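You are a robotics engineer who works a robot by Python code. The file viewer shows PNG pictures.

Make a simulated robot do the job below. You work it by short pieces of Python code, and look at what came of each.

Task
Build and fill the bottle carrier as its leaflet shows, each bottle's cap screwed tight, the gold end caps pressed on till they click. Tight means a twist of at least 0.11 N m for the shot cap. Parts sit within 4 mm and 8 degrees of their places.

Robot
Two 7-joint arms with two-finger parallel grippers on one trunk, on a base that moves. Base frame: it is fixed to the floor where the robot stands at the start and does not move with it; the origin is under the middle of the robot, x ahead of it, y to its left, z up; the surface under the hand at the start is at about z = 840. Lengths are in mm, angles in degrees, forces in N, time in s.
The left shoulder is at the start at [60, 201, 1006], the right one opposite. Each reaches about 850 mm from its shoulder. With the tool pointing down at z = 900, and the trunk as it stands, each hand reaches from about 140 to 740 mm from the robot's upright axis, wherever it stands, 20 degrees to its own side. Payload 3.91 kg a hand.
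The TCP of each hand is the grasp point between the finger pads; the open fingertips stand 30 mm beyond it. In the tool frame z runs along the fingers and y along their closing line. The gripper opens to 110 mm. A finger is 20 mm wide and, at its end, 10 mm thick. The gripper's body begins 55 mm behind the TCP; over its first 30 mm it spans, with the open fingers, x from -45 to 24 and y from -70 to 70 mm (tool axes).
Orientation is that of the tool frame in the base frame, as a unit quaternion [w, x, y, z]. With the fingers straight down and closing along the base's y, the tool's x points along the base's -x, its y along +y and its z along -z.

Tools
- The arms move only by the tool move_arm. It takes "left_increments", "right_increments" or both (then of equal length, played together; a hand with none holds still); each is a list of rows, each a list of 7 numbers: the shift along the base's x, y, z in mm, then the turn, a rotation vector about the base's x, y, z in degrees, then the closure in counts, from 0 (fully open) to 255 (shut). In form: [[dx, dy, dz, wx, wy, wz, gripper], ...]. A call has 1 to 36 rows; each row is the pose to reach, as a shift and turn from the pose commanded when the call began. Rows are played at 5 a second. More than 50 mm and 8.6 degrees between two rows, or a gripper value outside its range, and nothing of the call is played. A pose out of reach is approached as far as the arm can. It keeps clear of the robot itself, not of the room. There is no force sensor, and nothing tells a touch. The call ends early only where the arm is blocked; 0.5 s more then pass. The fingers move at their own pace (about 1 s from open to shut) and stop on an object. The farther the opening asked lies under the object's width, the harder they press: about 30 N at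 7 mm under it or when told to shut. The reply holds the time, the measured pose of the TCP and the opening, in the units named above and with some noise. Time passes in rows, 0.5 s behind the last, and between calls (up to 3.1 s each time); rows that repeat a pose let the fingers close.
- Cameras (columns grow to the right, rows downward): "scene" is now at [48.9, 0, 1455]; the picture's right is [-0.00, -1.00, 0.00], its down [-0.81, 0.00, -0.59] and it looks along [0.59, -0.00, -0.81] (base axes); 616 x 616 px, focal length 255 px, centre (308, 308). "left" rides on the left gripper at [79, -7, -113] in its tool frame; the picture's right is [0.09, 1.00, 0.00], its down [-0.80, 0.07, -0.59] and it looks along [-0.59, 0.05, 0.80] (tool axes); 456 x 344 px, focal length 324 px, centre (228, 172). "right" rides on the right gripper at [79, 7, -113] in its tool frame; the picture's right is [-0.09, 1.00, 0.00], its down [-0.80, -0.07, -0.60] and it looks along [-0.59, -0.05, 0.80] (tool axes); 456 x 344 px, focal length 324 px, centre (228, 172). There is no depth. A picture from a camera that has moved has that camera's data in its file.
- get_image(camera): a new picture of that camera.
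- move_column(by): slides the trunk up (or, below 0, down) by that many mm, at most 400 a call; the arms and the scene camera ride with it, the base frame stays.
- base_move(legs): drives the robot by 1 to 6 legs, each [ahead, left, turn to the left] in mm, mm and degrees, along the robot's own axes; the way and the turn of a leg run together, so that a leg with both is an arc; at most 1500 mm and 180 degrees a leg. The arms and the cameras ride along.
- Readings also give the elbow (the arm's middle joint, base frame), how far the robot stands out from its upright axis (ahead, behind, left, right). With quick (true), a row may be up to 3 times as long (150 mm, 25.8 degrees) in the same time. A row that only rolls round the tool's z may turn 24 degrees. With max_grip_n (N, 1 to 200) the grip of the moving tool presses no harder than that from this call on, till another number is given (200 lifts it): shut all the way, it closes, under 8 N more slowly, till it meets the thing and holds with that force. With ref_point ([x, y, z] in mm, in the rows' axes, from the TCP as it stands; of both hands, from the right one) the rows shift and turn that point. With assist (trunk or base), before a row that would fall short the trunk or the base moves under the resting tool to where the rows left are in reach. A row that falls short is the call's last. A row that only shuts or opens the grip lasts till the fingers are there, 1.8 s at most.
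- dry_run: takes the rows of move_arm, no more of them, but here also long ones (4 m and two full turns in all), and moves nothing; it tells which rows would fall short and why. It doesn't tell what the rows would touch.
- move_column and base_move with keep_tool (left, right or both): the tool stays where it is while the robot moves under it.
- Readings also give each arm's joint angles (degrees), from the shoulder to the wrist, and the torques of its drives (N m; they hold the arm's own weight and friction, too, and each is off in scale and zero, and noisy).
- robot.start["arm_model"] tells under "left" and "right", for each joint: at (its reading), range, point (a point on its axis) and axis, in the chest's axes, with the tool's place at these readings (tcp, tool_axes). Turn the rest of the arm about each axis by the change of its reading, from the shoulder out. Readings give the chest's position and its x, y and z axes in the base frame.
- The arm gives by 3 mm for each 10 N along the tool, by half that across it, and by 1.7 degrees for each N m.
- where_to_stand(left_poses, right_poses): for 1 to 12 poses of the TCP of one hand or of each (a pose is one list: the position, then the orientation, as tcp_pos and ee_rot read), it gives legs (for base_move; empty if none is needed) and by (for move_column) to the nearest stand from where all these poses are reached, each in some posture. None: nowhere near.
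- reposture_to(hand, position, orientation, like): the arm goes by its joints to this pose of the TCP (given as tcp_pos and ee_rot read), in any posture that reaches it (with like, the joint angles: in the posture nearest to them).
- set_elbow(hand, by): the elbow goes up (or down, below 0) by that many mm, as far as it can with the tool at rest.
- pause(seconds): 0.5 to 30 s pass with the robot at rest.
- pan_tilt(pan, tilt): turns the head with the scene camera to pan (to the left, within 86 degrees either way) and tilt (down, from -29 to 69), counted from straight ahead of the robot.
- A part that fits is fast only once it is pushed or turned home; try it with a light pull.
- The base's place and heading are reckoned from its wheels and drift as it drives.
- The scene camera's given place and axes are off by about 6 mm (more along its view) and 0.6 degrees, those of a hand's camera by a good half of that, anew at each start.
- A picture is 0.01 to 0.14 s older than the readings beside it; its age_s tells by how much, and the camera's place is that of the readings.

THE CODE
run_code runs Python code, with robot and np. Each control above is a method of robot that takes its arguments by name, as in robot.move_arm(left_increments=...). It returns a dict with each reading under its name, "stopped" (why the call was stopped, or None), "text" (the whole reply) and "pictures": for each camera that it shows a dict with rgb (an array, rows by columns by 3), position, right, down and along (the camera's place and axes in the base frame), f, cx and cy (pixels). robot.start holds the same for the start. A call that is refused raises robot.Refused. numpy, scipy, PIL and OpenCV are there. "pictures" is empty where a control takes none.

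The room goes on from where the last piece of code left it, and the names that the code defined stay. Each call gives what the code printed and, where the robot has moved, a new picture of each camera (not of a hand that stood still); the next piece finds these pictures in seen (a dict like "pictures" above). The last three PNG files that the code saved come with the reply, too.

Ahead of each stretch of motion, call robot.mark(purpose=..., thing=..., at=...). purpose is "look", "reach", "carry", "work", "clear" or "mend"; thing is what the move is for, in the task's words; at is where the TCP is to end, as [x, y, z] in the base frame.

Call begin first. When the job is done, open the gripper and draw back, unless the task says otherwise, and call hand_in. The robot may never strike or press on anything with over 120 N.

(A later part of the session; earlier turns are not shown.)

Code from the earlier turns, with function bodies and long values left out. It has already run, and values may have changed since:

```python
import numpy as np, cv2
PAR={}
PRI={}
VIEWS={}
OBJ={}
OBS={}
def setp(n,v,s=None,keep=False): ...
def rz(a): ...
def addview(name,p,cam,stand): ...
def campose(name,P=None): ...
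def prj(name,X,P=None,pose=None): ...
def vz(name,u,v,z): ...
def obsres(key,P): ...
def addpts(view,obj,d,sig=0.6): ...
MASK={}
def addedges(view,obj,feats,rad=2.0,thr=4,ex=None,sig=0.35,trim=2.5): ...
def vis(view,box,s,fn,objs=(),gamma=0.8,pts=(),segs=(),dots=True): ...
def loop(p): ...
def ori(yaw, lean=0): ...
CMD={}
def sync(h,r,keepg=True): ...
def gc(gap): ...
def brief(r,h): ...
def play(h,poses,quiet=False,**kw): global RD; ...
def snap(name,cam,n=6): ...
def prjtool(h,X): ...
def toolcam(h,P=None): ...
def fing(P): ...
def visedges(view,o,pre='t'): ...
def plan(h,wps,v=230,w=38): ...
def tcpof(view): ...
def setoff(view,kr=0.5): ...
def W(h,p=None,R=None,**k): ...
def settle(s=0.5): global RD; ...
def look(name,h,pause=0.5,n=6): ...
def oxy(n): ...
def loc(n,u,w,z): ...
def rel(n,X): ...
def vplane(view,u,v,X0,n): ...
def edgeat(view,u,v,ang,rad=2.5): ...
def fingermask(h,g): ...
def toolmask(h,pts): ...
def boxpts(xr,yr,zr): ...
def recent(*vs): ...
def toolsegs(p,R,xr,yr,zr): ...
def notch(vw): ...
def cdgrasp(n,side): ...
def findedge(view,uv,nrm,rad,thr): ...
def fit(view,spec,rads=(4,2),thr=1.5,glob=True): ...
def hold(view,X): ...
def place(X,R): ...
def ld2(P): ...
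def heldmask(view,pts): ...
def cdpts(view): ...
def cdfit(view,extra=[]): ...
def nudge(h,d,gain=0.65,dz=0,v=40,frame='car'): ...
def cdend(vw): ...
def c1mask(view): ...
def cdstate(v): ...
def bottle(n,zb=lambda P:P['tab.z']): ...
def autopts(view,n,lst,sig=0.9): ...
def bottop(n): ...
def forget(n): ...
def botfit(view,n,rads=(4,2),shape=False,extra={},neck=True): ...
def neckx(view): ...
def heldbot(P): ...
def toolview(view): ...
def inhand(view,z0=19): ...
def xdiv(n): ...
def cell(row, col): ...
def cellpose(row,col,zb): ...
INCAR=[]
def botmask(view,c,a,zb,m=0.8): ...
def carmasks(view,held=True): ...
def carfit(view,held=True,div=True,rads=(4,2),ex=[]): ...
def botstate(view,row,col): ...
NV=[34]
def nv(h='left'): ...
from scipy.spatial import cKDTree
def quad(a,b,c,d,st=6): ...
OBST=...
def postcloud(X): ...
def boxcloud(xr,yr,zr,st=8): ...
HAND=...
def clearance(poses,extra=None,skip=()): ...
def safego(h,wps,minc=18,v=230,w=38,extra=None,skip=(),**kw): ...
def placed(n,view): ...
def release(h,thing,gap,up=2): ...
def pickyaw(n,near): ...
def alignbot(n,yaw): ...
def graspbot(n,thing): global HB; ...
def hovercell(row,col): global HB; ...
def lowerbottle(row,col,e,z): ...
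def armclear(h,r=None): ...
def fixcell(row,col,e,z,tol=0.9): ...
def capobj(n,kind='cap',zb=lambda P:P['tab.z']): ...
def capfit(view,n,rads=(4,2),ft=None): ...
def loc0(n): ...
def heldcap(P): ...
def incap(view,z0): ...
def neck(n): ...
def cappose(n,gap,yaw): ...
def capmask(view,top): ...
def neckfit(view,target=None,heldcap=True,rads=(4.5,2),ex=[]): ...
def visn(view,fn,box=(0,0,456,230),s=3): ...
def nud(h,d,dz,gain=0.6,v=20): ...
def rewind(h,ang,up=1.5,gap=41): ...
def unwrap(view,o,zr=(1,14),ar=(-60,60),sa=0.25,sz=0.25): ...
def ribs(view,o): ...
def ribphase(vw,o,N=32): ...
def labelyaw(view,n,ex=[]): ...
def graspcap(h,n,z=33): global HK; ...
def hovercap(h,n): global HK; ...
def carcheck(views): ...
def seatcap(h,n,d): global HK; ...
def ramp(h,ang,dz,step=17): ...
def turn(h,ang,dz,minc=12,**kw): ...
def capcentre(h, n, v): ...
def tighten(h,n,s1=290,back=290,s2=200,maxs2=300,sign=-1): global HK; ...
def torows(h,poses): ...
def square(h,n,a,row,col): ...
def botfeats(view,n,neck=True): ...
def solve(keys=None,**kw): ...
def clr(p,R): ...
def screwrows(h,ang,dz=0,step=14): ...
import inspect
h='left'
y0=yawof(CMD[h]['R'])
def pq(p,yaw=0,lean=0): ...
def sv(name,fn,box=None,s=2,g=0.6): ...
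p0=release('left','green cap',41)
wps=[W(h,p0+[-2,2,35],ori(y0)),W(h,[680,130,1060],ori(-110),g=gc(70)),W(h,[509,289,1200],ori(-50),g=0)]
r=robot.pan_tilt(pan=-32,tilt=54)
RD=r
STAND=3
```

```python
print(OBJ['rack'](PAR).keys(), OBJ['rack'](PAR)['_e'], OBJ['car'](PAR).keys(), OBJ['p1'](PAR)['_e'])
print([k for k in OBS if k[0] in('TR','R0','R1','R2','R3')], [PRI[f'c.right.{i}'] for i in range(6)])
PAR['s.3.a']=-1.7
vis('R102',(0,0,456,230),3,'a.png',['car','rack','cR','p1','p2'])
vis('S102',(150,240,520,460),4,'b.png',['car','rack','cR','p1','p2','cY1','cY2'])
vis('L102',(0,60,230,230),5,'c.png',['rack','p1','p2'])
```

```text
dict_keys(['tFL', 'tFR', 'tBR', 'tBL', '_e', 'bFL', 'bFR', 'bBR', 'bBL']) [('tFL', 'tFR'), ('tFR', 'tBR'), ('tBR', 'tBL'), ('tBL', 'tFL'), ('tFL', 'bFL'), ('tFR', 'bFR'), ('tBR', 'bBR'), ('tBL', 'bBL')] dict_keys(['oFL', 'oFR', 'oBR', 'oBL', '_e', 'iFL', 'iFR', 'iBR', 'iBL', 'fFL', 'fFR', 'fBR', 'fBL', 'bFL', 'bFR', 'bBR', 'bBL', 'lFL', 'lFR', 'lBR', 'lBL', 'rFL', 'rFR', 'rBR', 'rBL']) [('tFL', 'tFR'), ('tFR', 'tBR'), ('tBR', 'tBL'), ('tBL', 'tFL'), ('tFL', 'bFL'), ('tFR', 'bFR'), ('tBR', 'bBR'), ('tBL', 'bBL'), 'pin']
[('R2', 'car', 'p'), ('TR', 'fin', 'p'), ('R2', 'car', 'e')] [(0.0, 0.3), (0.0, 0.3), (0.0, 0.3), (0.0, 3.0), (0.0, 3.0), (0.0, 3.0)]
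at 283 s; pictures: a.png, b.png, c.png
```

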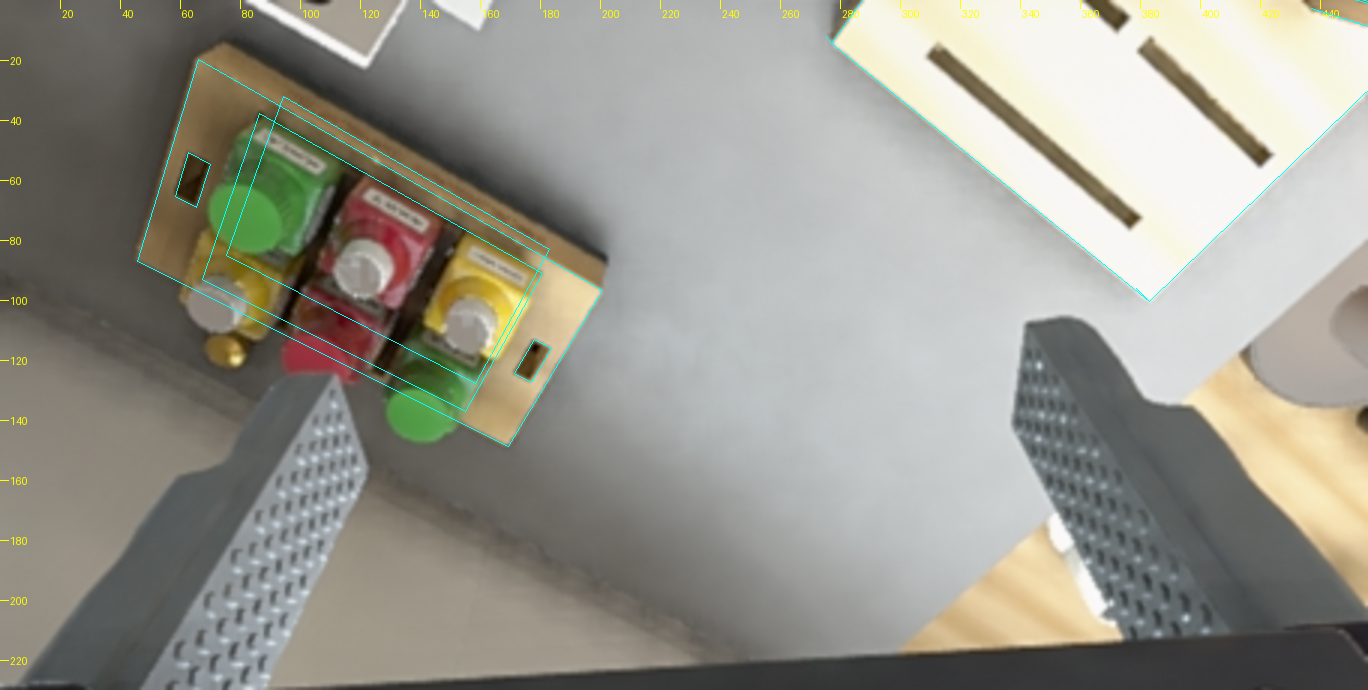

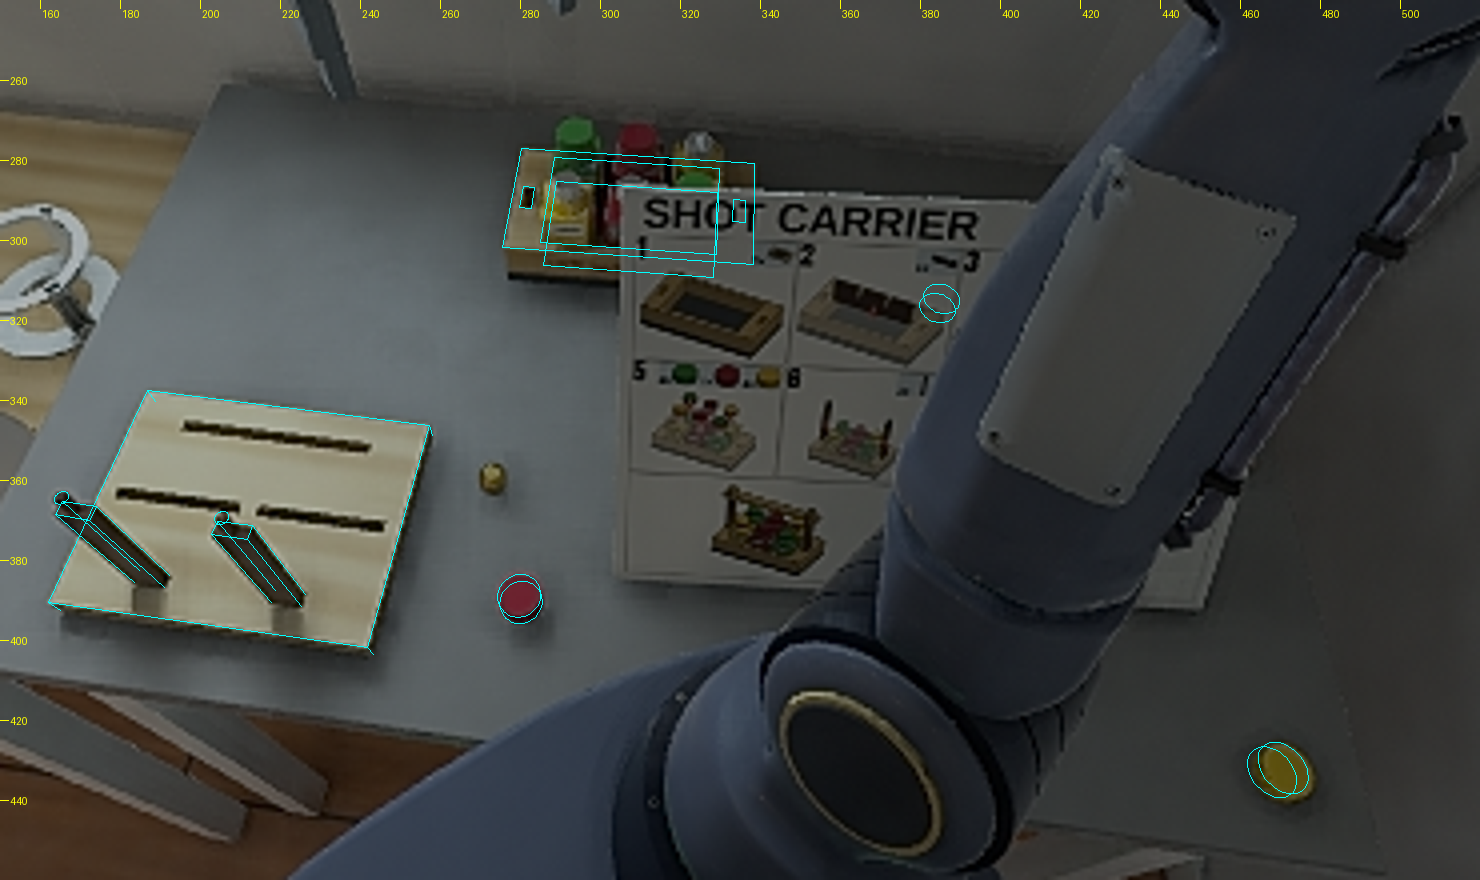

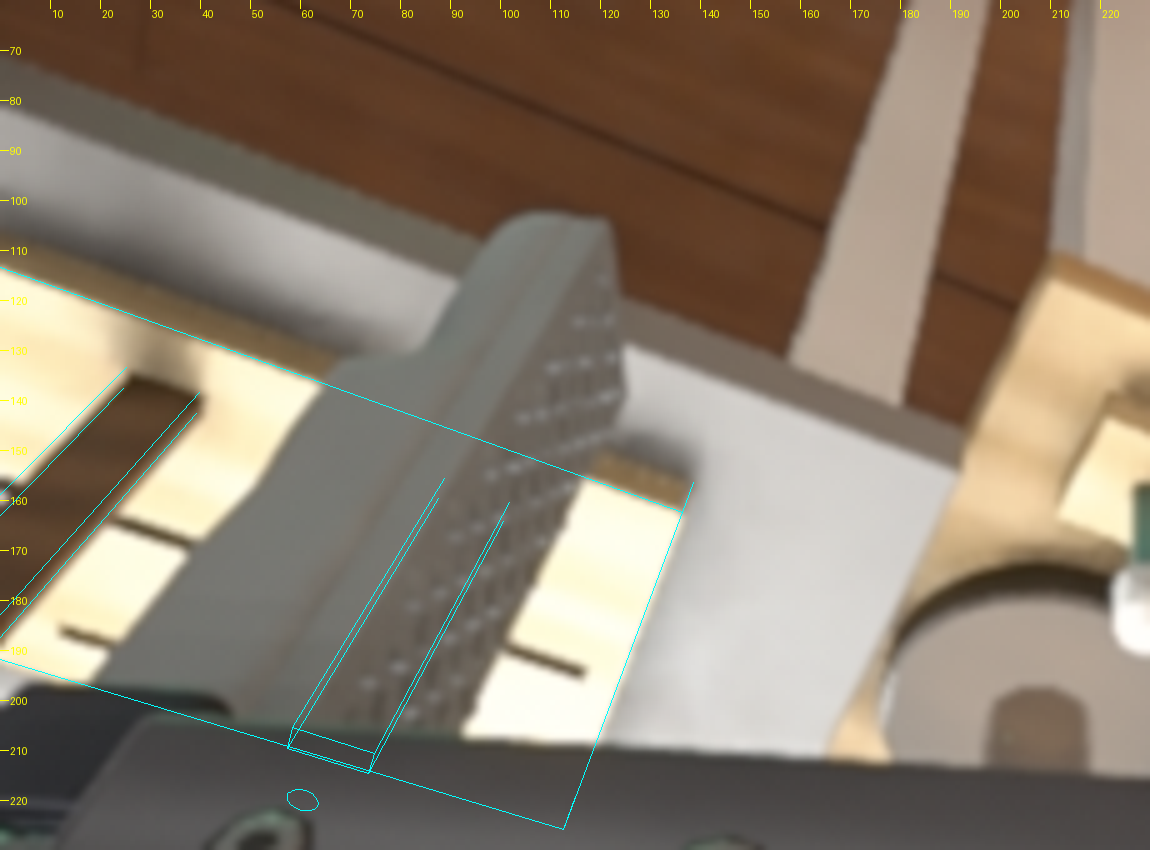

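```python
MASK['R102']=fingermask('right',110.2) if fingermask.__code__.co_argcount==2 else MASK.get('R102',[])
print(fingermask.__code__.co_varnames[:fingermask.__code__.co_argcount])
MASK['L102']=fingermask('left',109.7)
for rad in (2.5,1.5):
    bm=sum([botmask('R102',oxy(n),PAR[n+'.a'],PAR['car.zb'],2.5)+[capmask('R102',neck(n)+[0,0,2.5])] for n in INCAR],[])
    addedges('R102','car',loop('o')+loop('l')+loop('r'),rad=rad,thr=1.5,ex=bm)
    addedges('R102','rack',[('tBR','tBL'),('tBL','tFL'),('tFR','tBR')],rad=rad,thr=2)
    addedges('S102','rack',[('tBR','tBL'),[('tBL','tFL'),0,0.45],('tFR','tBR'),('tFL','tFR')],rad=rad,thr=2)
    addedges('S102','car',[('oBL','oFL')],rad=rad,thr=1.5)
    addedges('L102','rack',[('tFL','tFR'),('tBL','tFL')],rad=rad,thr=2)
    ks=[k for k in OBS if k[0] in('R102','S102','L102')]
    solve(ks+[('TR','fin','p')],free=lambda m:m.startswith(('s.3.','v.R102.','v.S102.','v.L102.','c.right.','v.TR.')),it=6,verbose=False)
print({k:(len(obsres(k,PAR)),np.median(np.abs(obsres(k,PAR))).round(2)) for k in ks})
print({k:round(float(PAR[k]),2) for k in PAR if k.startswith(('s.3.','v.R102.','v.S102.','v.L102.','c.right.'))})
print(sorted({k.rsplit('.',1)[0] for k in PAR if k.endswith('.x')}))
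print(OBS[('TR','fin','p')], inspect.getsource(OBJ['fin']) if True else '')
```

```text
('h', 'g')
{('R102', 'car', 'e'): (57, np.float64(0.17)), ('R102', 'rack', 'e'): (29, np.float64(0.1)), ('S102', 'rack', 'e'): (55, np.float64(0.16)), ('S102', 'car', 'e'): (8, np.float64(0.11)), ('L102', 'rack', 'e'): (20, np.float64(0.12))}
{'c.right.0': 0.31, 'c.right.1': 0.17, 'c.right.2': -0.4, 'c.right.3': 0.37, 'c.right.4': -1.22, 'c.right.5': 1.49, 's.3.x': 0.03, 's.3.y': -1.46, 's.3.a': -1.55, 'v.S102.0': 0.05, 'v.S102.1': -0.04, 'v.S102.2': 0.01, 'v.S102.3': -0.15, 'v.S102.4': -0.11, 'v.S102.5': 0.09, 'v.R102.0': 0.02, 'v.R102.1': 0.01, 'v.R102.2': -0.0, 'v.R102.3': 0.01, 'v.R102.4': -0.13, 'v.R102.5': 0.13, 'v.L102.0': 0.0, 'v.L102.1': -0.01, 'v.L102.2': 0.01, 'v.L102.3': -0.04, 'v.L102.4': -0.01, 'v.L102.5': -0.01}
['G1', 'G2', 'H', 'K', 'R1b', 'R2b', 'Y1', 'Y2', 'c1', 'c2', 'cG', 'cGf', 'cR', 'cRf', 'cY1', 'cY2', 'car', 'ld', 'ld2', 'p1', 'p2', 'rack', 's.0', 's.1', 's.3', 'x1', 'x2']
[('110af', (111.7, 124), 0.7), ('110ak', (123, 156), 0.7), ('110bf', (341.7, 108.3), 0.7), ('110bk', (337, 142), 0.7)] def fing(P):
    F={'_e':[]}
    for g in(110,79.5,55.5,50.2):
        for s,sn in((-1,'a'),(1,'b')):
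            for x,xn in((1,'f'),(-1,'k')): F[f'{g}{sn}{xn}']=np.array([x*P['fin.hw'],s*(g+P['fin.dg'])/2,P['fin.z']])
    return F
at 283 s; pictures: none, as the robot has not moved
```

```python
def rebase(new):
    o=np.array([90,73,0.]); a=PAR[f's.{new}.a']; s=np.array([PAR[f's.{new}.x'],PAR[f's.{new}.y'],0]); Ri=rz(-a)
    f=lambda X:(np.asarray(X,float)-o-s)@Ri.T+o
    for n in {k.rsplit('.',1)[0] for k in PAR if k.endswith('.x')}:
        if n in('H','K') or n.startswith('s.'): continue
        for D in (PAR,PRI):
            g=(lambda k:D[k]) if D is PAR else (lambda k:D[k][0])
            X=f([g(n+'.x'),g(n+'.y'),0]); new_={n+'.x':X[0],n+'.y':X[1]}
            if n+'.a' in D: new_[n+'.a']=g(n+'.a')-a
            for k,v in new_.items(): D[k]=v if D is PAR else (v,D[k][1])
    for k in range(new):
        if f's.{k}.a' not in PAR:
            for m in 'xya': setp(f's.{k}.{m}',0,1)
        sk=Ri@(np.array([PAR[f's.{k}.x'],PAR[f's.{k}.y'],0])-s)
        setp(f's.{k}.x',sk[0],1.5); setp(f's.{k}.y',sk[1],1.5); setp(f's.{k}.a',PAR[f's.{k}.a']-a,0.2)
    for m in 'xya': setp(f's.{new}.{m}',0,1e-6)
    for k in OBST: OBST[k]=f(OBST[k])
    return f
chk=[('L100','car','e'),('R102','car','e'),('S102','rack','e')]
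print([np.median(np.abs(obsres(k,PAR))).round(2) for k in chk])
F23=rebase(3)
print([np.median(np.abs(obsres(k,PAR))).round(2) for k in chk])
T={k:cKDTree(OBST[k]) for k in OBST}
print({n:oxy(n).round(1) for n in('car','cR','cY1','cY2','p1','p2','R2b','Y1','Y2')},PAR['car.a'])
sv('S102','a.png',(380,0,616,616),2); 
print([k for k in VIEWS if k[0]=='R']); sv('R101','b.png',None,3,0.7); sv('R2','c.png',None,3,0.7)
```

```text
[np.float64(0.3), np.float64(0.17), np.float64(0.16)]
[np.float64(0.3), np.float64(0.17), np.float64(0.16)]
{'car': array([703.2,  33.1]), 'cR': array([373.8, 127. ]), 'cY1': array([ 242.4, -369.2]), 'cY2': array([ 614.9, -227.9]), 'p1': array([376.9, 288.7]), 'p2': array([394.5, 387.7]), 'R2b': array([676.4,  35.8]), 'Y1': array([683.3,  89.1]), 'Y2': array([722.1, -22.6])} -6.979469625627496
['R0', 'R1', 'R2', 'R3', 'R101', 'R102']
at 283 s; pictures: a.png, b.png, c.png
```

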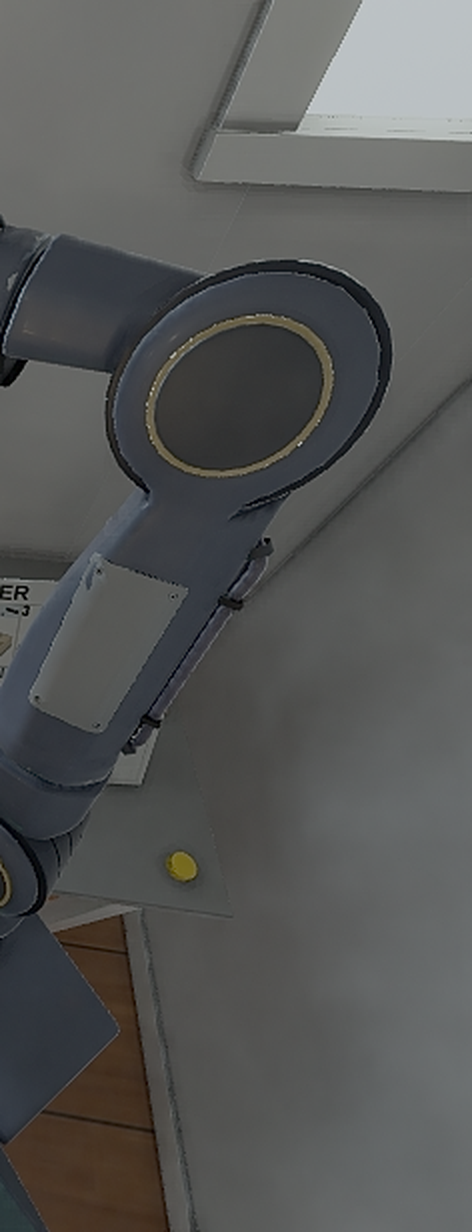

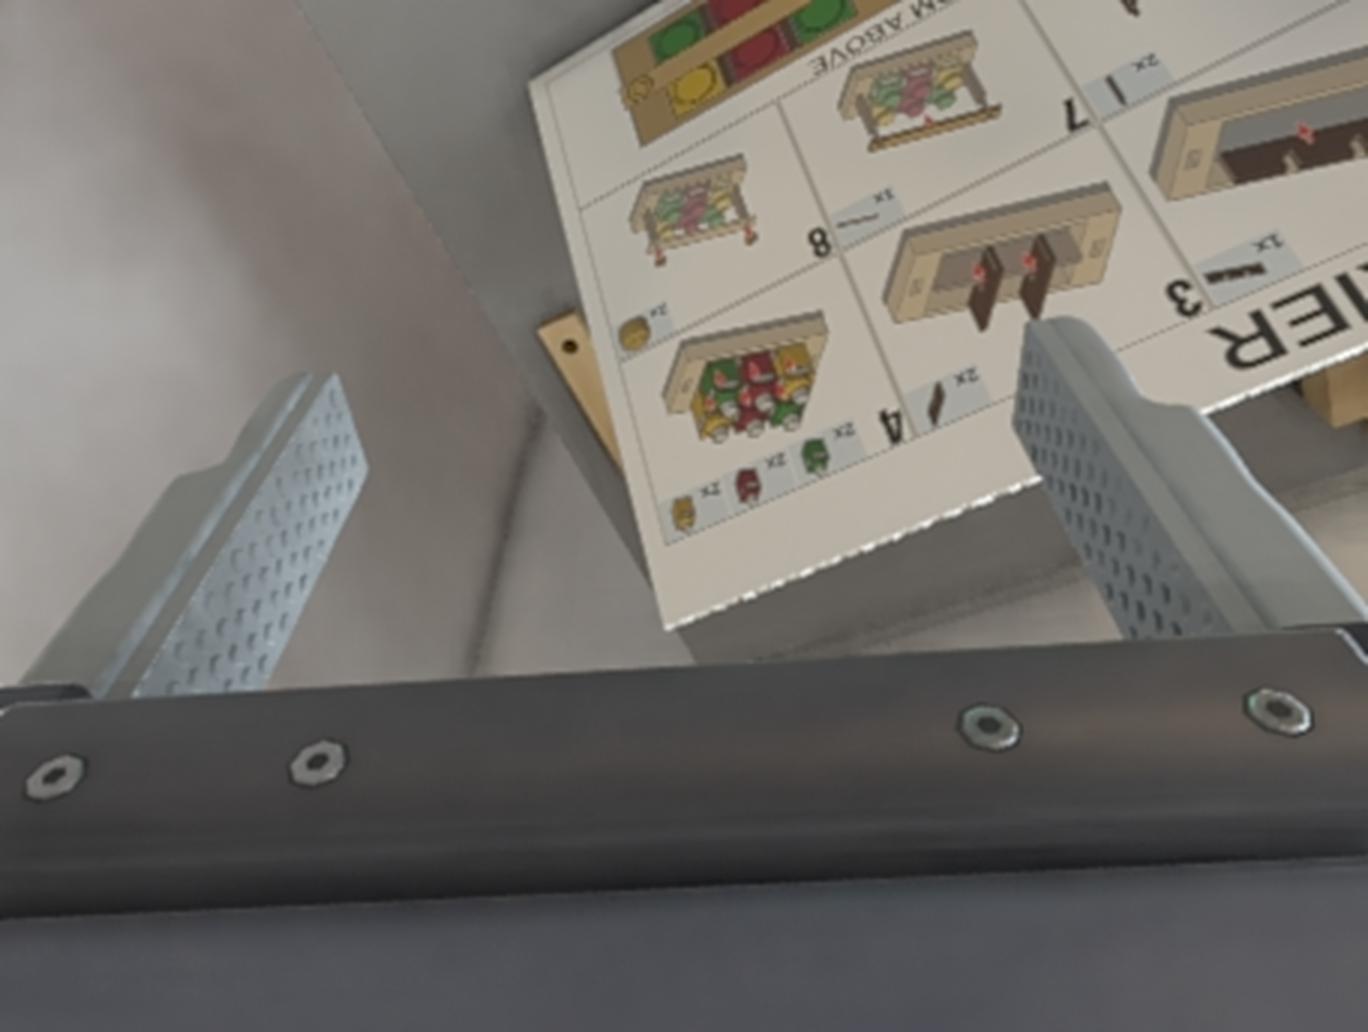

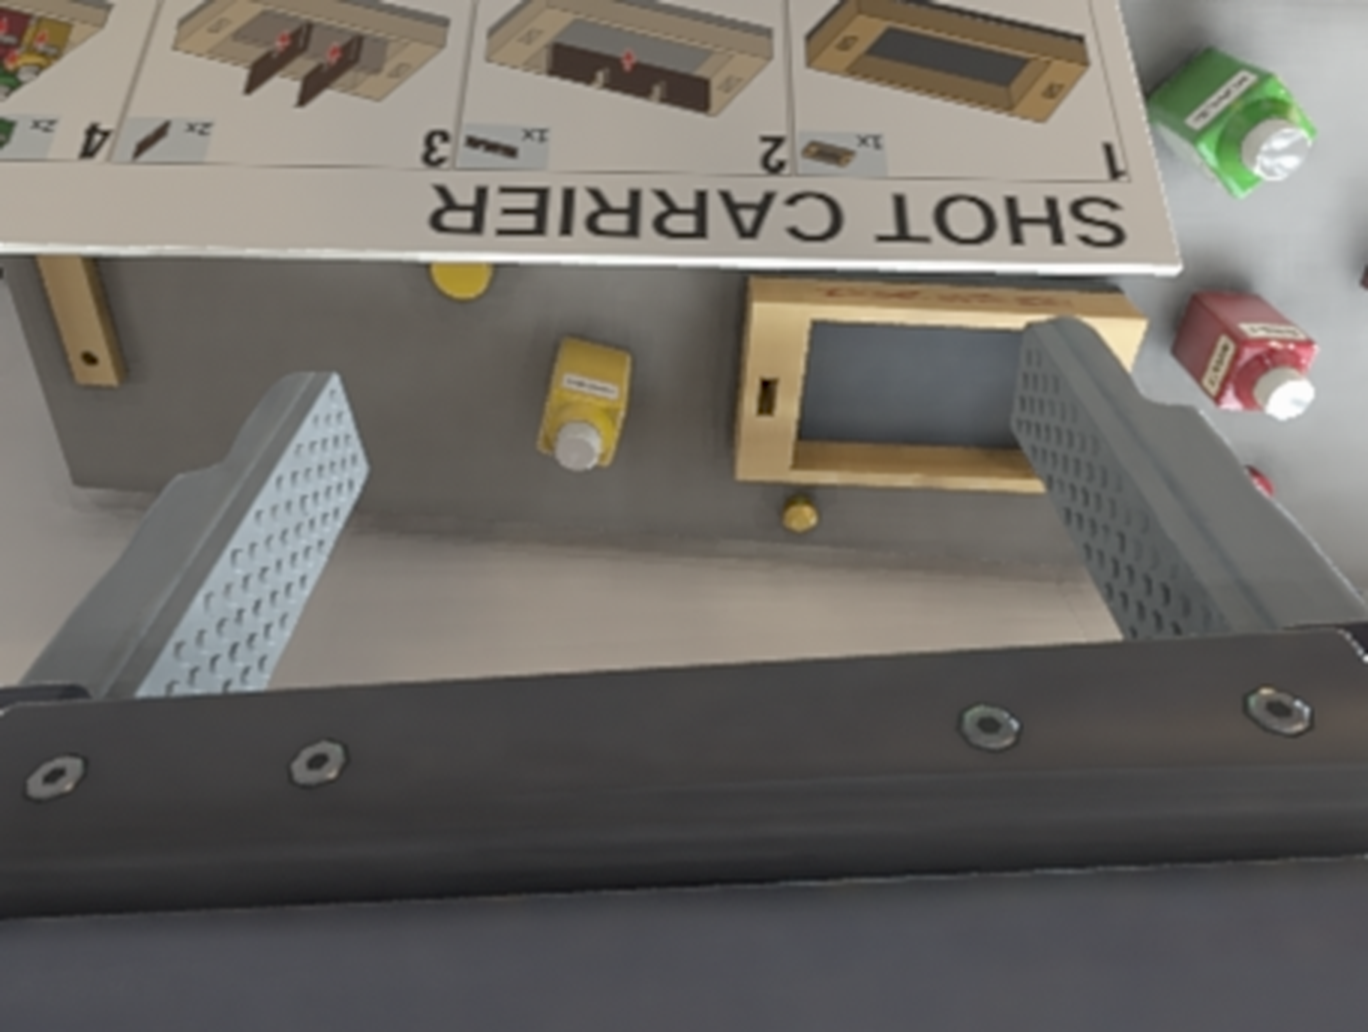

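```python
A=[vz('S102',u,v,0) for u,v in((442,460),(461,590))]; print('floor line',A)
print('table right edge',vz('S102',496,458,839.1),vz('S102',475,370,839.1),vz('R2',25,162,839.1),vz('R101',180,130,839.1))
d=(A[0]-A[1]); d/=np.linalg.norm(d); print(np.degrees(np.arctan2(d[1],d[0])))
h='right'; cr=loc0('cR')
wps=[W(h,[420,160,1080],ori(70),g=gc(70)),W(h,cr+[0,4,120],ori(88),g=gc(55.5)),W(h,cr+[0,0,72],ori(88))]
ps=plan(h,wps+[W(h,cr+[0,0,33],ori(88))],230,41); print(len(ps),clearance(ps))
print(robot.dry_run(right_increments=torows(h,ps))['text'])
print(HAND.min(0),HAND.max(0),len(HAND))
```

```text
floor line [array([ 245.68, -664.85,    0.  ]), array([-226.96, -581.62,   -0.  ])]
table right edge [ 185.64 -416.57  839.1 ] [ 415.13 -461.07  839.1 ] [ 752.3  -512.95  839.1 ] [ 490.65 -465.88  839.1 ]
-9.987082625034857
clearance {'leaf': (45, 11), 'wall': (285, 0), 'sill': (256, 0), 'p1': (109, 9), 'p2': (206, 6)}
12 45
every row is in reach
[ -52.  -70. -255.] [112.  70. -55.] 2018
at 283 s; pictures: scene
```

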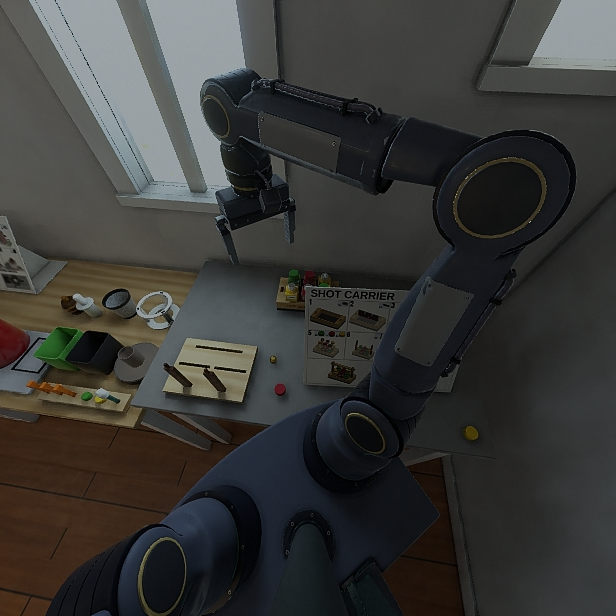

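```python
OBST['side']=np.array([[246+t*0.985,-655-t*0.173,z] for t in range(-200,560,12) for z in range(840,1600,12)]); T['side']=cKDTree(OBST['side'])
robot.mark(purpose="reach",thing="red cap",at=(cr+[0,0,33]).tolist())
r=safego(h,wps,w=41); armclear(h)
v=look(nv(h),h); capfit(v,'cR'); vis(v,(100,0,380,220),4,'a.png',['cR','p1','rack'])
```

```text
clearance {'leaf': (49, 10), 'wall': (285, 0), 'sill': (256, 0), 'p1': (109, 9), 'p2': (206, 6), 'side': (677, 10)}
t=285.5 right p=[375.5, 124.8, 912.1] err=[1.7, -2.2, 1.0] rerr=[-0.2, 0.2, -0.1] gap=55.7 elbow=[417.7, 14.3, 1404.9]
   q=[-22.8, 38.9, 0.7, 137.4, -58.3, 22.2, 23.0] tq=[-2.75, -8.29, 1.47, -1.01, 0.08, 0.22, -0.05] stopped=None
arm axis to leaflet: upper 258.0 fore 167.0
R103 cR 34 0.64 [374.09 127.69]
R103 tcp [373.2 125.1 911.2] yaw 88.01 cmd-act [ 0.56  1.94 -0.09] [ 0.02 -0.02 -0.01]
tcp-cap [-0.86 -2.59 72.09]
at 286 s; pictures: scene, right, a.png
```

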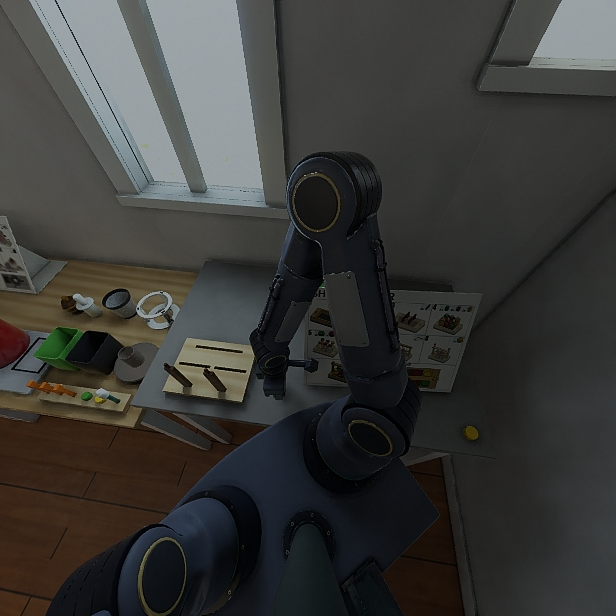

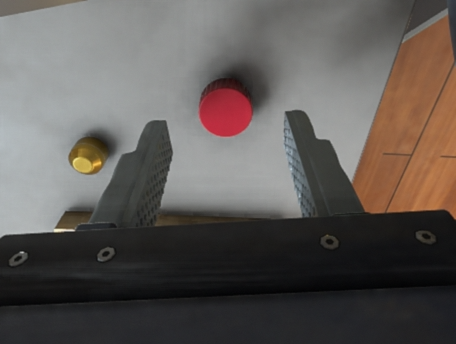

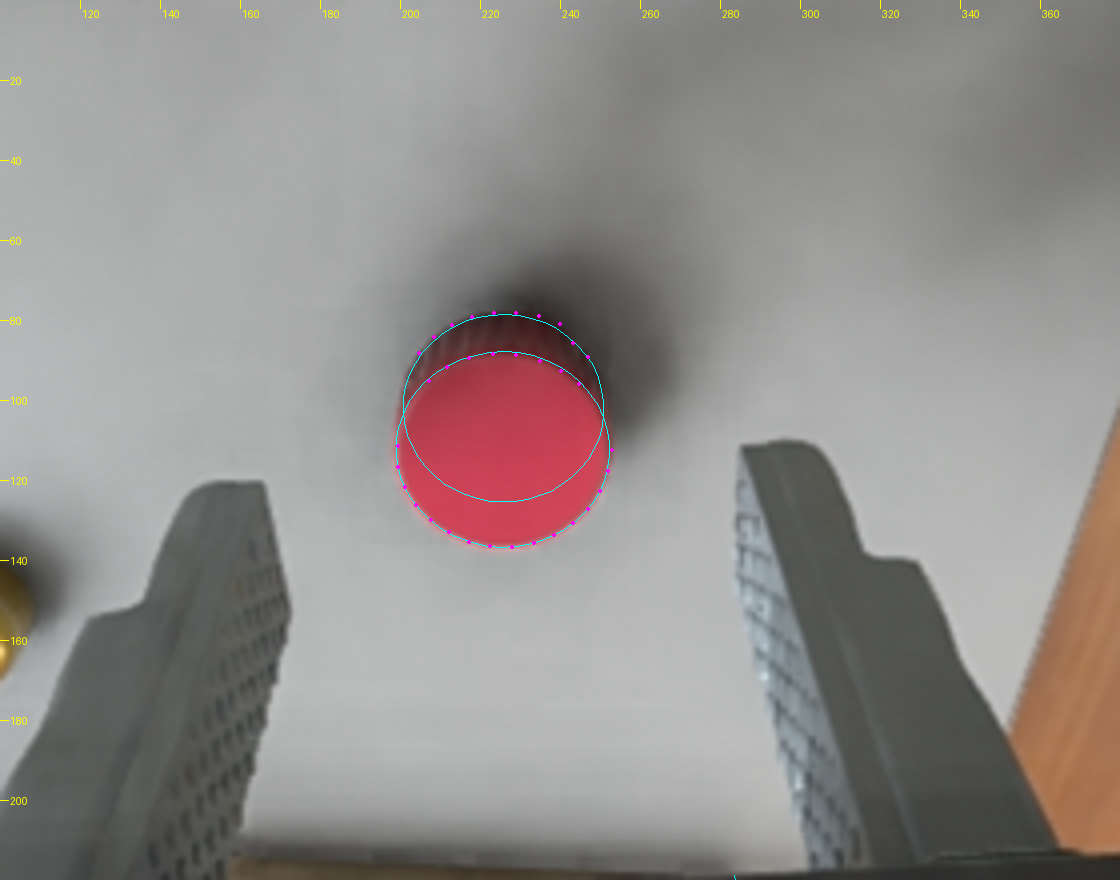

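```python
n_=toolview(v); F=OBJ['fin'](PAR)
vis(n_,(150,100,310,170),8,'a.png',pts=[F[k] for k in F if k.startswith('55.5')],gamma=0.7)
print({k:prj(n_,F[k]).round(1) for k in F if k.startswith('55.5')})
print(OBS[('TL','fin','p')]); print(obsres(('TL','fin','p'),PAR).round(1))
vis(v,(50,120,130,190),12,'b.png')
```

```text
{'55.5af': array([166.8, 120.2]), '55.5ak': array([173.9, 153.2]), '55.5bf': array([283.7, 111.6]), '55.5bk': array([283. , 145.7])}
[('110af', (121, 104.5), 0.7), ('110ak', (125.3, 139), 0.7), ('110bf', (346.5, 123.3), 0.7), ('110bk', (336.5, 153.5), 0.7), ('50.2af', (183.7, 109.5), 0.7), ('50.2bf', (288, 118), 0.7), ('50.2bk', (281, 150.5), 0.7), ('55.5af', (178, 109.3), 0.7), ('55.5bf', (293.5, 118.5), 0.7), ('55.5bk', (286, 151), 0.7), ('79.5af', (153.3, 107), 0.7), ('79.5bf', (316.5, 120), 0.7)]
[ 0.4  0.2 -0.2 -0.1  0.3 -0.6 -1.1  1.7  0.4  0.3 -0.5  0.2 -0.8  0.1
  0.6 -0.  -0.8  0.1 -0.8 -0.1  0.2  0.4  0.4  0.7]
at 286 s; pictures: a.png, b.png
```

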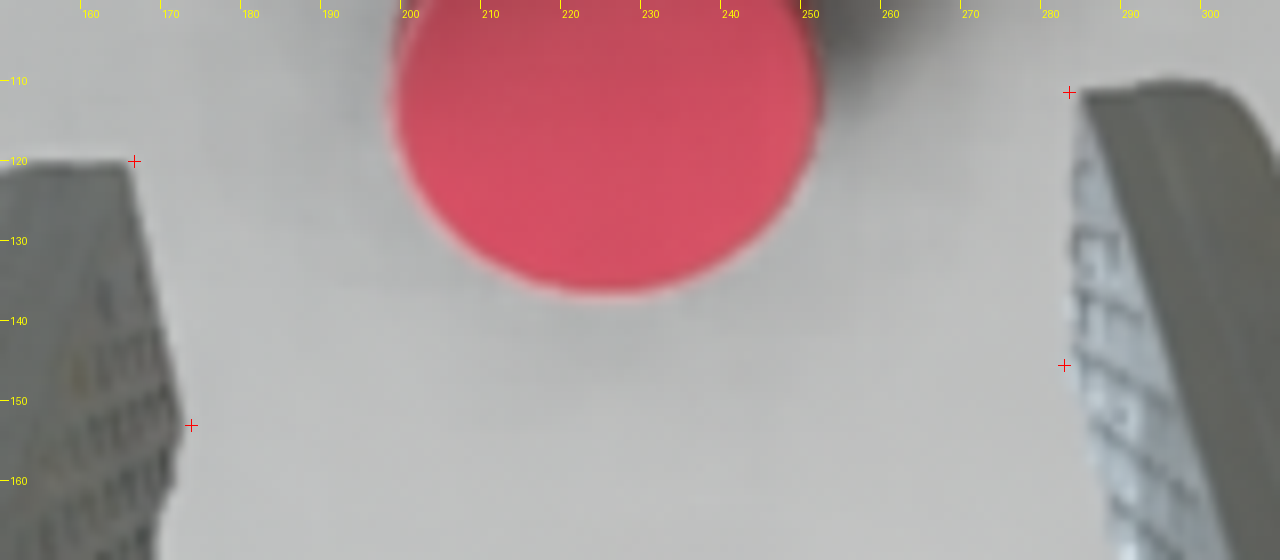

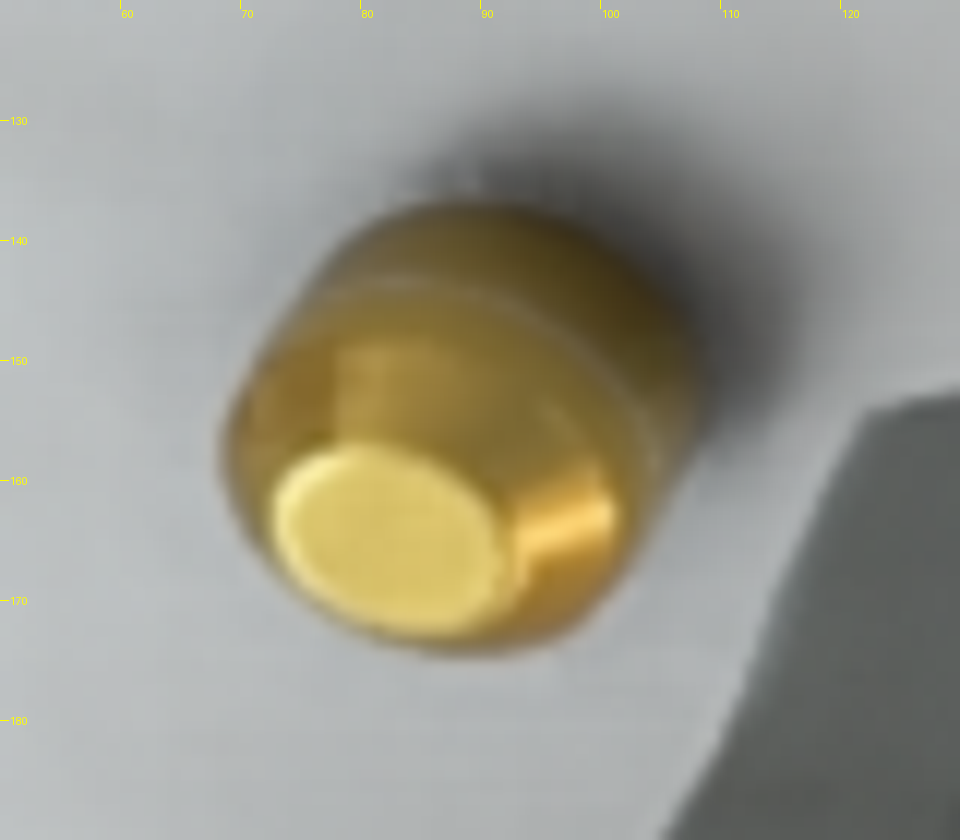

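```python
d_={k:uv for k,uv,_ in OBS[('TR','fin','p')]}; d_.update({'55.5af':(165.7,120.2),'55.5ak':(172.8,153),'55.5bf':(285.1,111.4),'55.5bk':(283.9,145.5)})
OBS[('TR','fin','p')]=[(k,uv,0.7) for k,uv in d_.items()]
def calibR(extra=()):
    ks=[k for k in OBS if len(OBS[k]) and ((k[0][0]=='R' and int(k[0][1:])>=102 and k[1] in('car','rack')+tuple(extra)) or k[0]=='S102' or k[0]=='TR')]
    vs={k[0] for k in ks}
    solve(ks,free=lambda m:m.startswith('c.right.') or (m.startswith('v.') and m.split('.')[1] in vs) or m in('car.x','car.y','car.a','rack.x','rack.y'),it=6,verbose=False)
    print('c.right',np.round([PAR[f'c.right.{i}'] for i in range(6)],2),'TR',np.round([PAR[f'v.TR.{i}'] for i in range(6)],2),'car',oxy('car'),PAR['car.a'])
for k,s in (('car.x',1.0),('car.y',1.5),('car.a',0.15),('rack.x',1.0),('rack.y',1.5)): PRI[k]=(PAR[k],s)
calibR(); print(obsres(('TR','fin','p'),PAR).round(1))
capfit(v,'cR')
X=vz(v,89,152,839.1); print(X)
setp('gold.r',10.5,2); setp('gold.rt',5.5,2); setp('gold.hm',12,4); setp('gold.h',18,4); setp('g1.x',X[0],4); setp('g1.y',X[1],4); capobj('g1','gold')
addpts(v,'g1',{'pc':(82.5,164.8)},0.5)
solve([(v,'g1','p')],free=lambda m:m in('gold.h','g1.x','g1.y'),it=5,verbose=False)
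for rad in(3,2,1.2):
    addedges(v,'g1',[['top',-180,180],['mid',-90,-50],['mid',40,90],['mid',130,230],['bot',100,260]],rad=rad,thr=2)
    solve([(v,'g1','e'),(v,'g1','p')],free=lambda m:m.startswith(('gold.','g1.')),it=6,verbose=False)
print({k:round(float(PAR[k]),2) for k in PAR if k.startswith(('gold.','g1.'))})
vis(v,(50,120,130,190),12,'b.png',['g1'])
```

```text
c.right [ 0.33  0.16 -0.39  0.38 -1.08  1.55] TR [-0.    0.   -0.01  0.01  0.08 -0.03] car [703.23  32.93] -6.965541144264204
[-0.   0.3 -0.9  1.   0.3 -1.7  0.4 -0.2  1.6 -0.1  1.6  0.2 -1.9  0.
 -1.2  0.1]
R103 cR 34 0.65 [374.11 127.76]
R103 tcp [373.2 125.1 911.3] yaw 88.01 cmd-act [ 0.54  1.98 -0.18] [ 0.02 -0.01 -0.01]
tcp-cap [-0.87 -2.69 72.18]
[469.61 151.99 839.1 ]
{'gold.r': 10.2, 'gold.rt': 5.96, 'gold.hm': 14.33, 'gold.h': 18.05, 'g1.x': 466.43, 'g1.y': 150.59}
at 286 s; pictures: b.png
```

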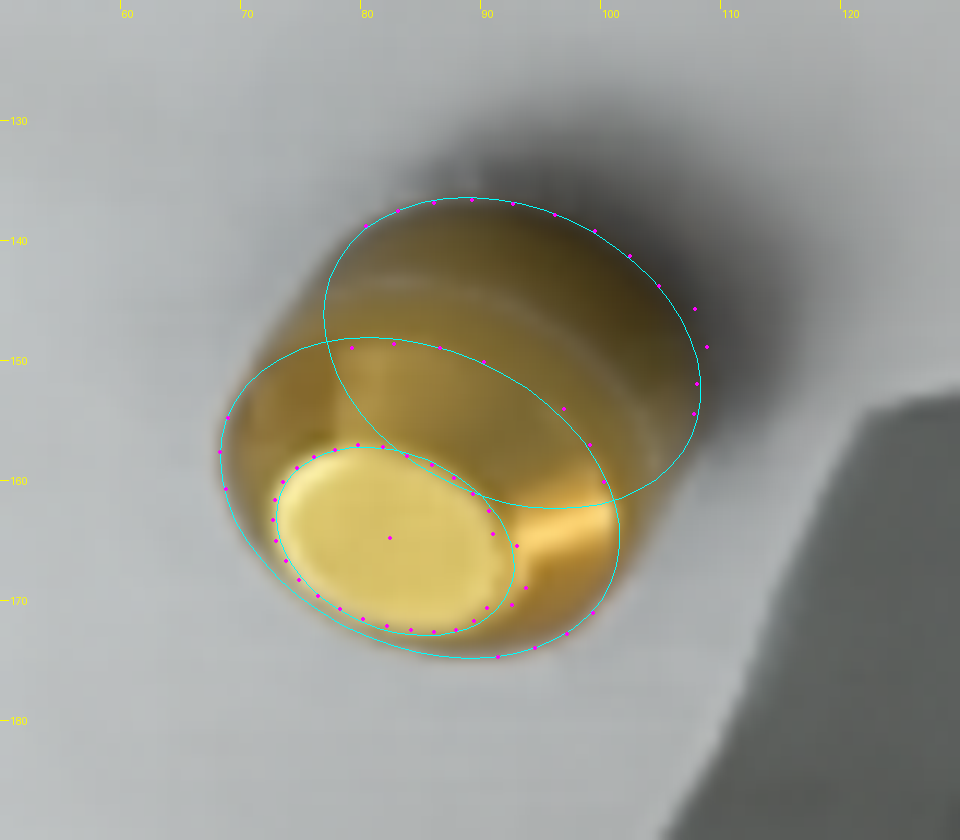

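```python
p0=graspcap(h,'cR'); print(brief(RD,h))
pe,Re=cappose('R2b',9,150)
wps=[W(h,p0+[0,4,40]),W(h,[430,190,975],ori(100)),W(h,[560,190,1015],ori(125)),W(h,pe+[-12,45,28],ori(146)),W(h,pe,Re)]
ps=plan(h,wps,230,41); print(len(ps),clearance(ps))
rows=ps+[(pe,ori(150-20*i),255) for i in range(1,16)]
clearance(rows[len(ps):])
print(robot.dry_run(right_increments=torows(h,rows))['text'])
```

```text
t=289.9 right p=[373.8, 129.0, 872.7] err=[-0.9, -0.7, 0.8] rerr=[-0.1, 0.2, -0.1] gap=29.9 elbow=[407.0, 76.2, 1384.7]
   q=[-30.4, 48.6, -10.2, 135.9, -68.8, 11.4, 34.3] tq=[-3.06, -8.61, 0.58, -0.03, 0.06, 0.16, 0.0] stopped=None
cap in hand 24 1.04 [ 0.62 -0.1  18.96]
t=289.9 right p=[373.8, 129.0, 872.7] err=[-0.9, -0.7, 0.8] rerr=[-0.1, 0.2, -0.1] gap=29.9 elbow=[407.0, 76.2, 1384.7]
   q=[-30.4, 48.6, -10.2, 135.9, -68.8, 11.4, 34.3] tq=[-3.06, -8.61, 0.58, -0.03, 0.06, 0.16, 0.0] stopped=None
clearance {'leaf': (31, 5), 'wall': (83, 12), 'sill': (86, 10), 'p1': (67, 3), 'p2': (158, 3), 'side': (682, 0)}
13 31
clearance {'leaf': (20, 6), 'wall': (93, 14), 'sill': (65, 14), 'p1': (288, 8), 'p2': (345, 10), 'side': (639, 3)}
every row is in reach
at 290 s; pictures: scene, right, h.png
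```

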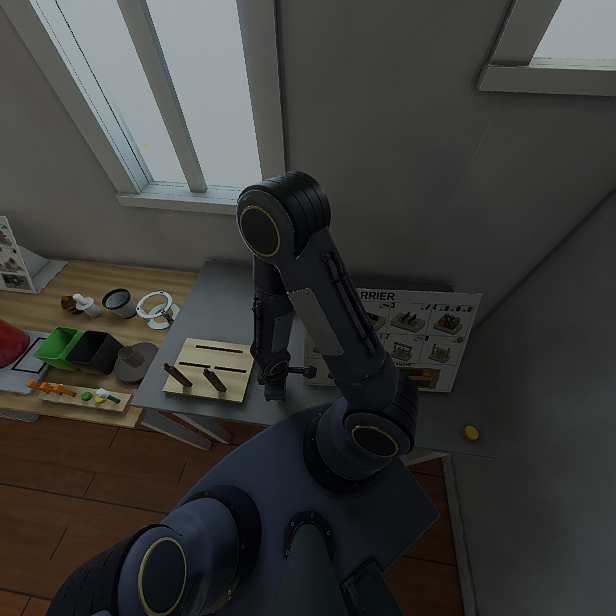

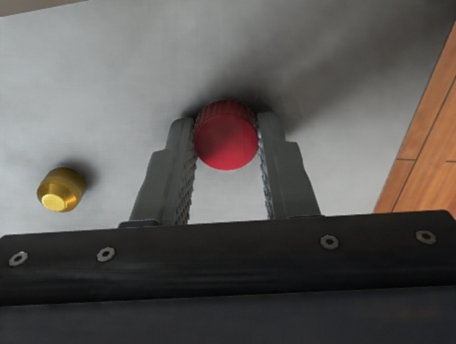

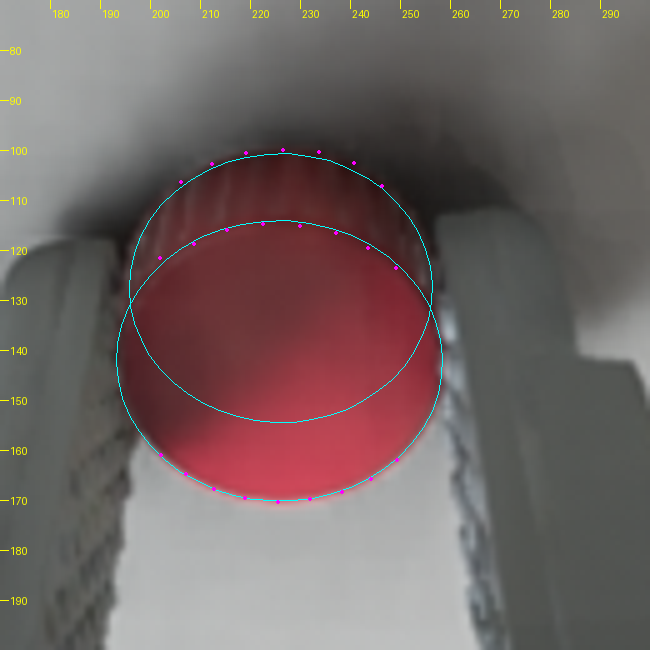

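```python
robot.mark(purpose="carry",thing="red cap",at=(pe-[0,0,16]).tolist())
wps[1]=W(h,[425,197,975],ori(100)); wps[2]=W(h,[560,200,1015],ori(125))
r=safego(h,wps,w=41); armclear(h)
d=hovercap(h,'R2b')
```

```text
clearance {'leaf': (39, 5), 'wall': (83, 12), 'sill': (85, 10), 'p1': (60, 3), 'p2': (150, 3), 'side': (682, 0)}
t=293.5 right p=[675.6, 36.3, 982.5] err=[-0.8, -1.7, -1.9] rerr=[-0.1, 0.3, -0.5] gap=29.9 elbow=[483.5, -153.1, 1349.0]
   q=[31.5, 36.6, 27.2, 92.1, -42.7, 59.0, -105.1] tq=[-4.52, -12.23, 3.5, -4.43, 0.06, 0.15, 0.03] stopped=None
arm axis to leaflet: upper 209.0 fore 155.0
cap in hand 24 0.39 [ 0.78 -0.11 18.71]
R105 {'car': (21, 0.17), 'R2b': (7, 0.34), 'Y1': (16, 0.69)} zb 852.6
R105 tcp [676.1  34.9 982. ] yaw -210.36 cmd-act [0.29 3.05 2.4 ] [ 0.08 -0.15  0.35]
cap bottom - neck top [ 0.47 -1.09  6.67]
at 294 s; pictures: scene, right, h.png, a.png
```

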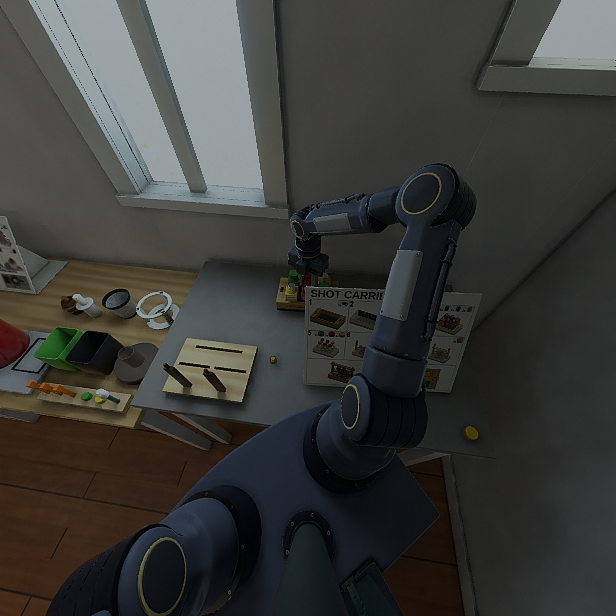

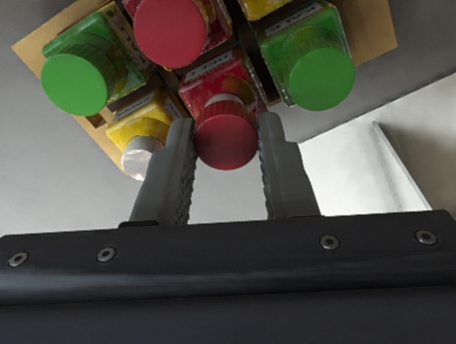

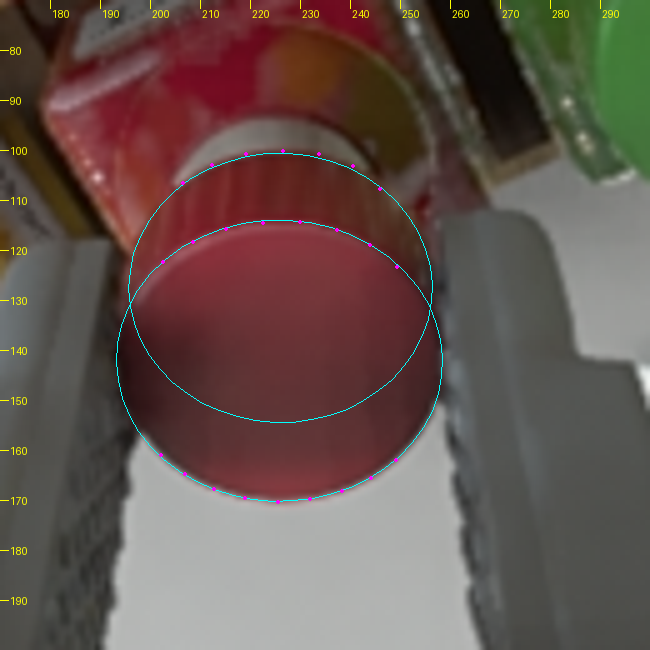

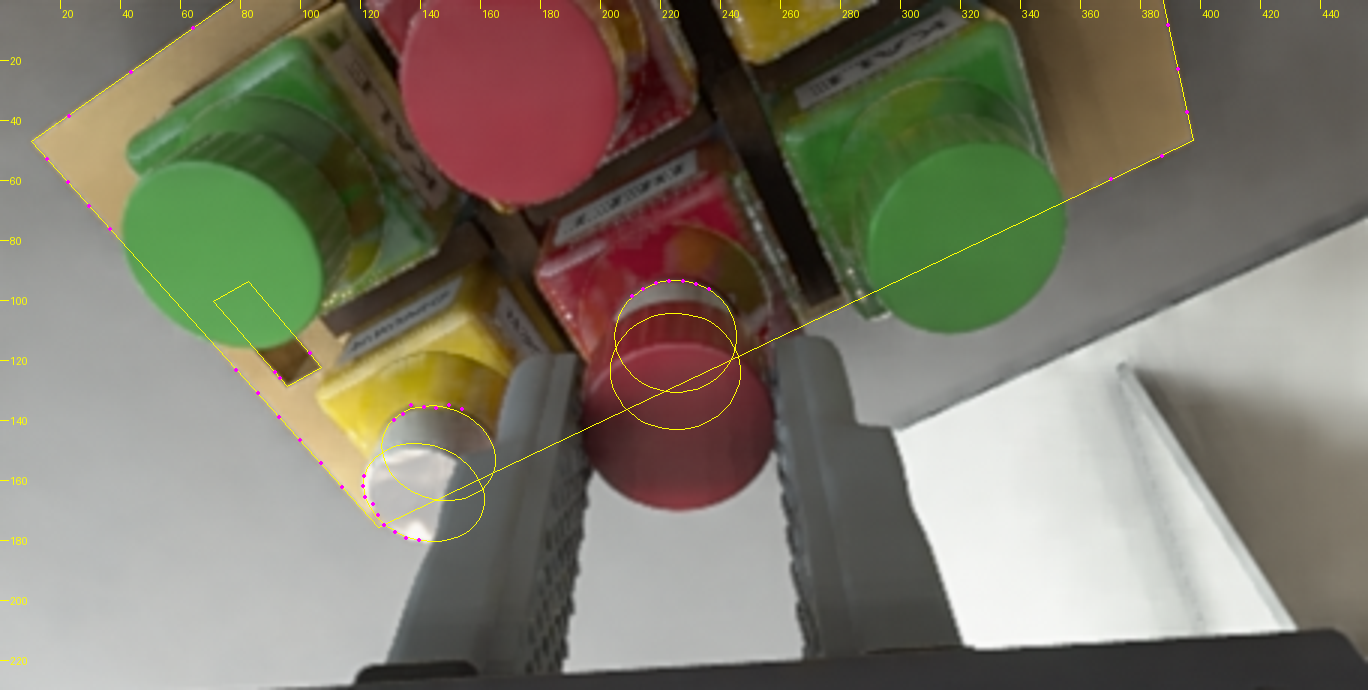

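```python
d2=d.copy(); d2[1]=-0.99
d=seatcap(h,'R2b',d2); visn([k for k in VIEWS if k[0]=='R'][-1],'a.png')
```

```text
cap in hand 24 0.4 [ 0.82  0.01 18.61]
cap moved in hand [ 0.05  0.01 -0.1 ]
R106 {'car': (20, 0.11), 'Y1': (15, 0.23)} zb 852.6
R106 tcp [676.2  36.7 969.6] yaw -210.36 cmd-act [-0.04  1.72 -0.34] [ 0.   -0.15  0.35]
cap bottom - neck top [ 0.61  0.66 -5.76]
t=295.3 right p=[675.4, 37.3, 970.7] err=[-0.8, -1.1, 1.5] rerr=[0.0, 0.1, -0.5] gap=29.9 elbow=[489.5, -153.9, 1342.7]
   q=[31.3, 37.9, 26.5, 92.4, -43.6, 57.4, -104.3] tq=[-3.92, -12.36, 3.3, -3.67, -0.06, 0.21, 0.03] stopped=None
at 295 s; pictures: scene, right, h.png, a.png
```

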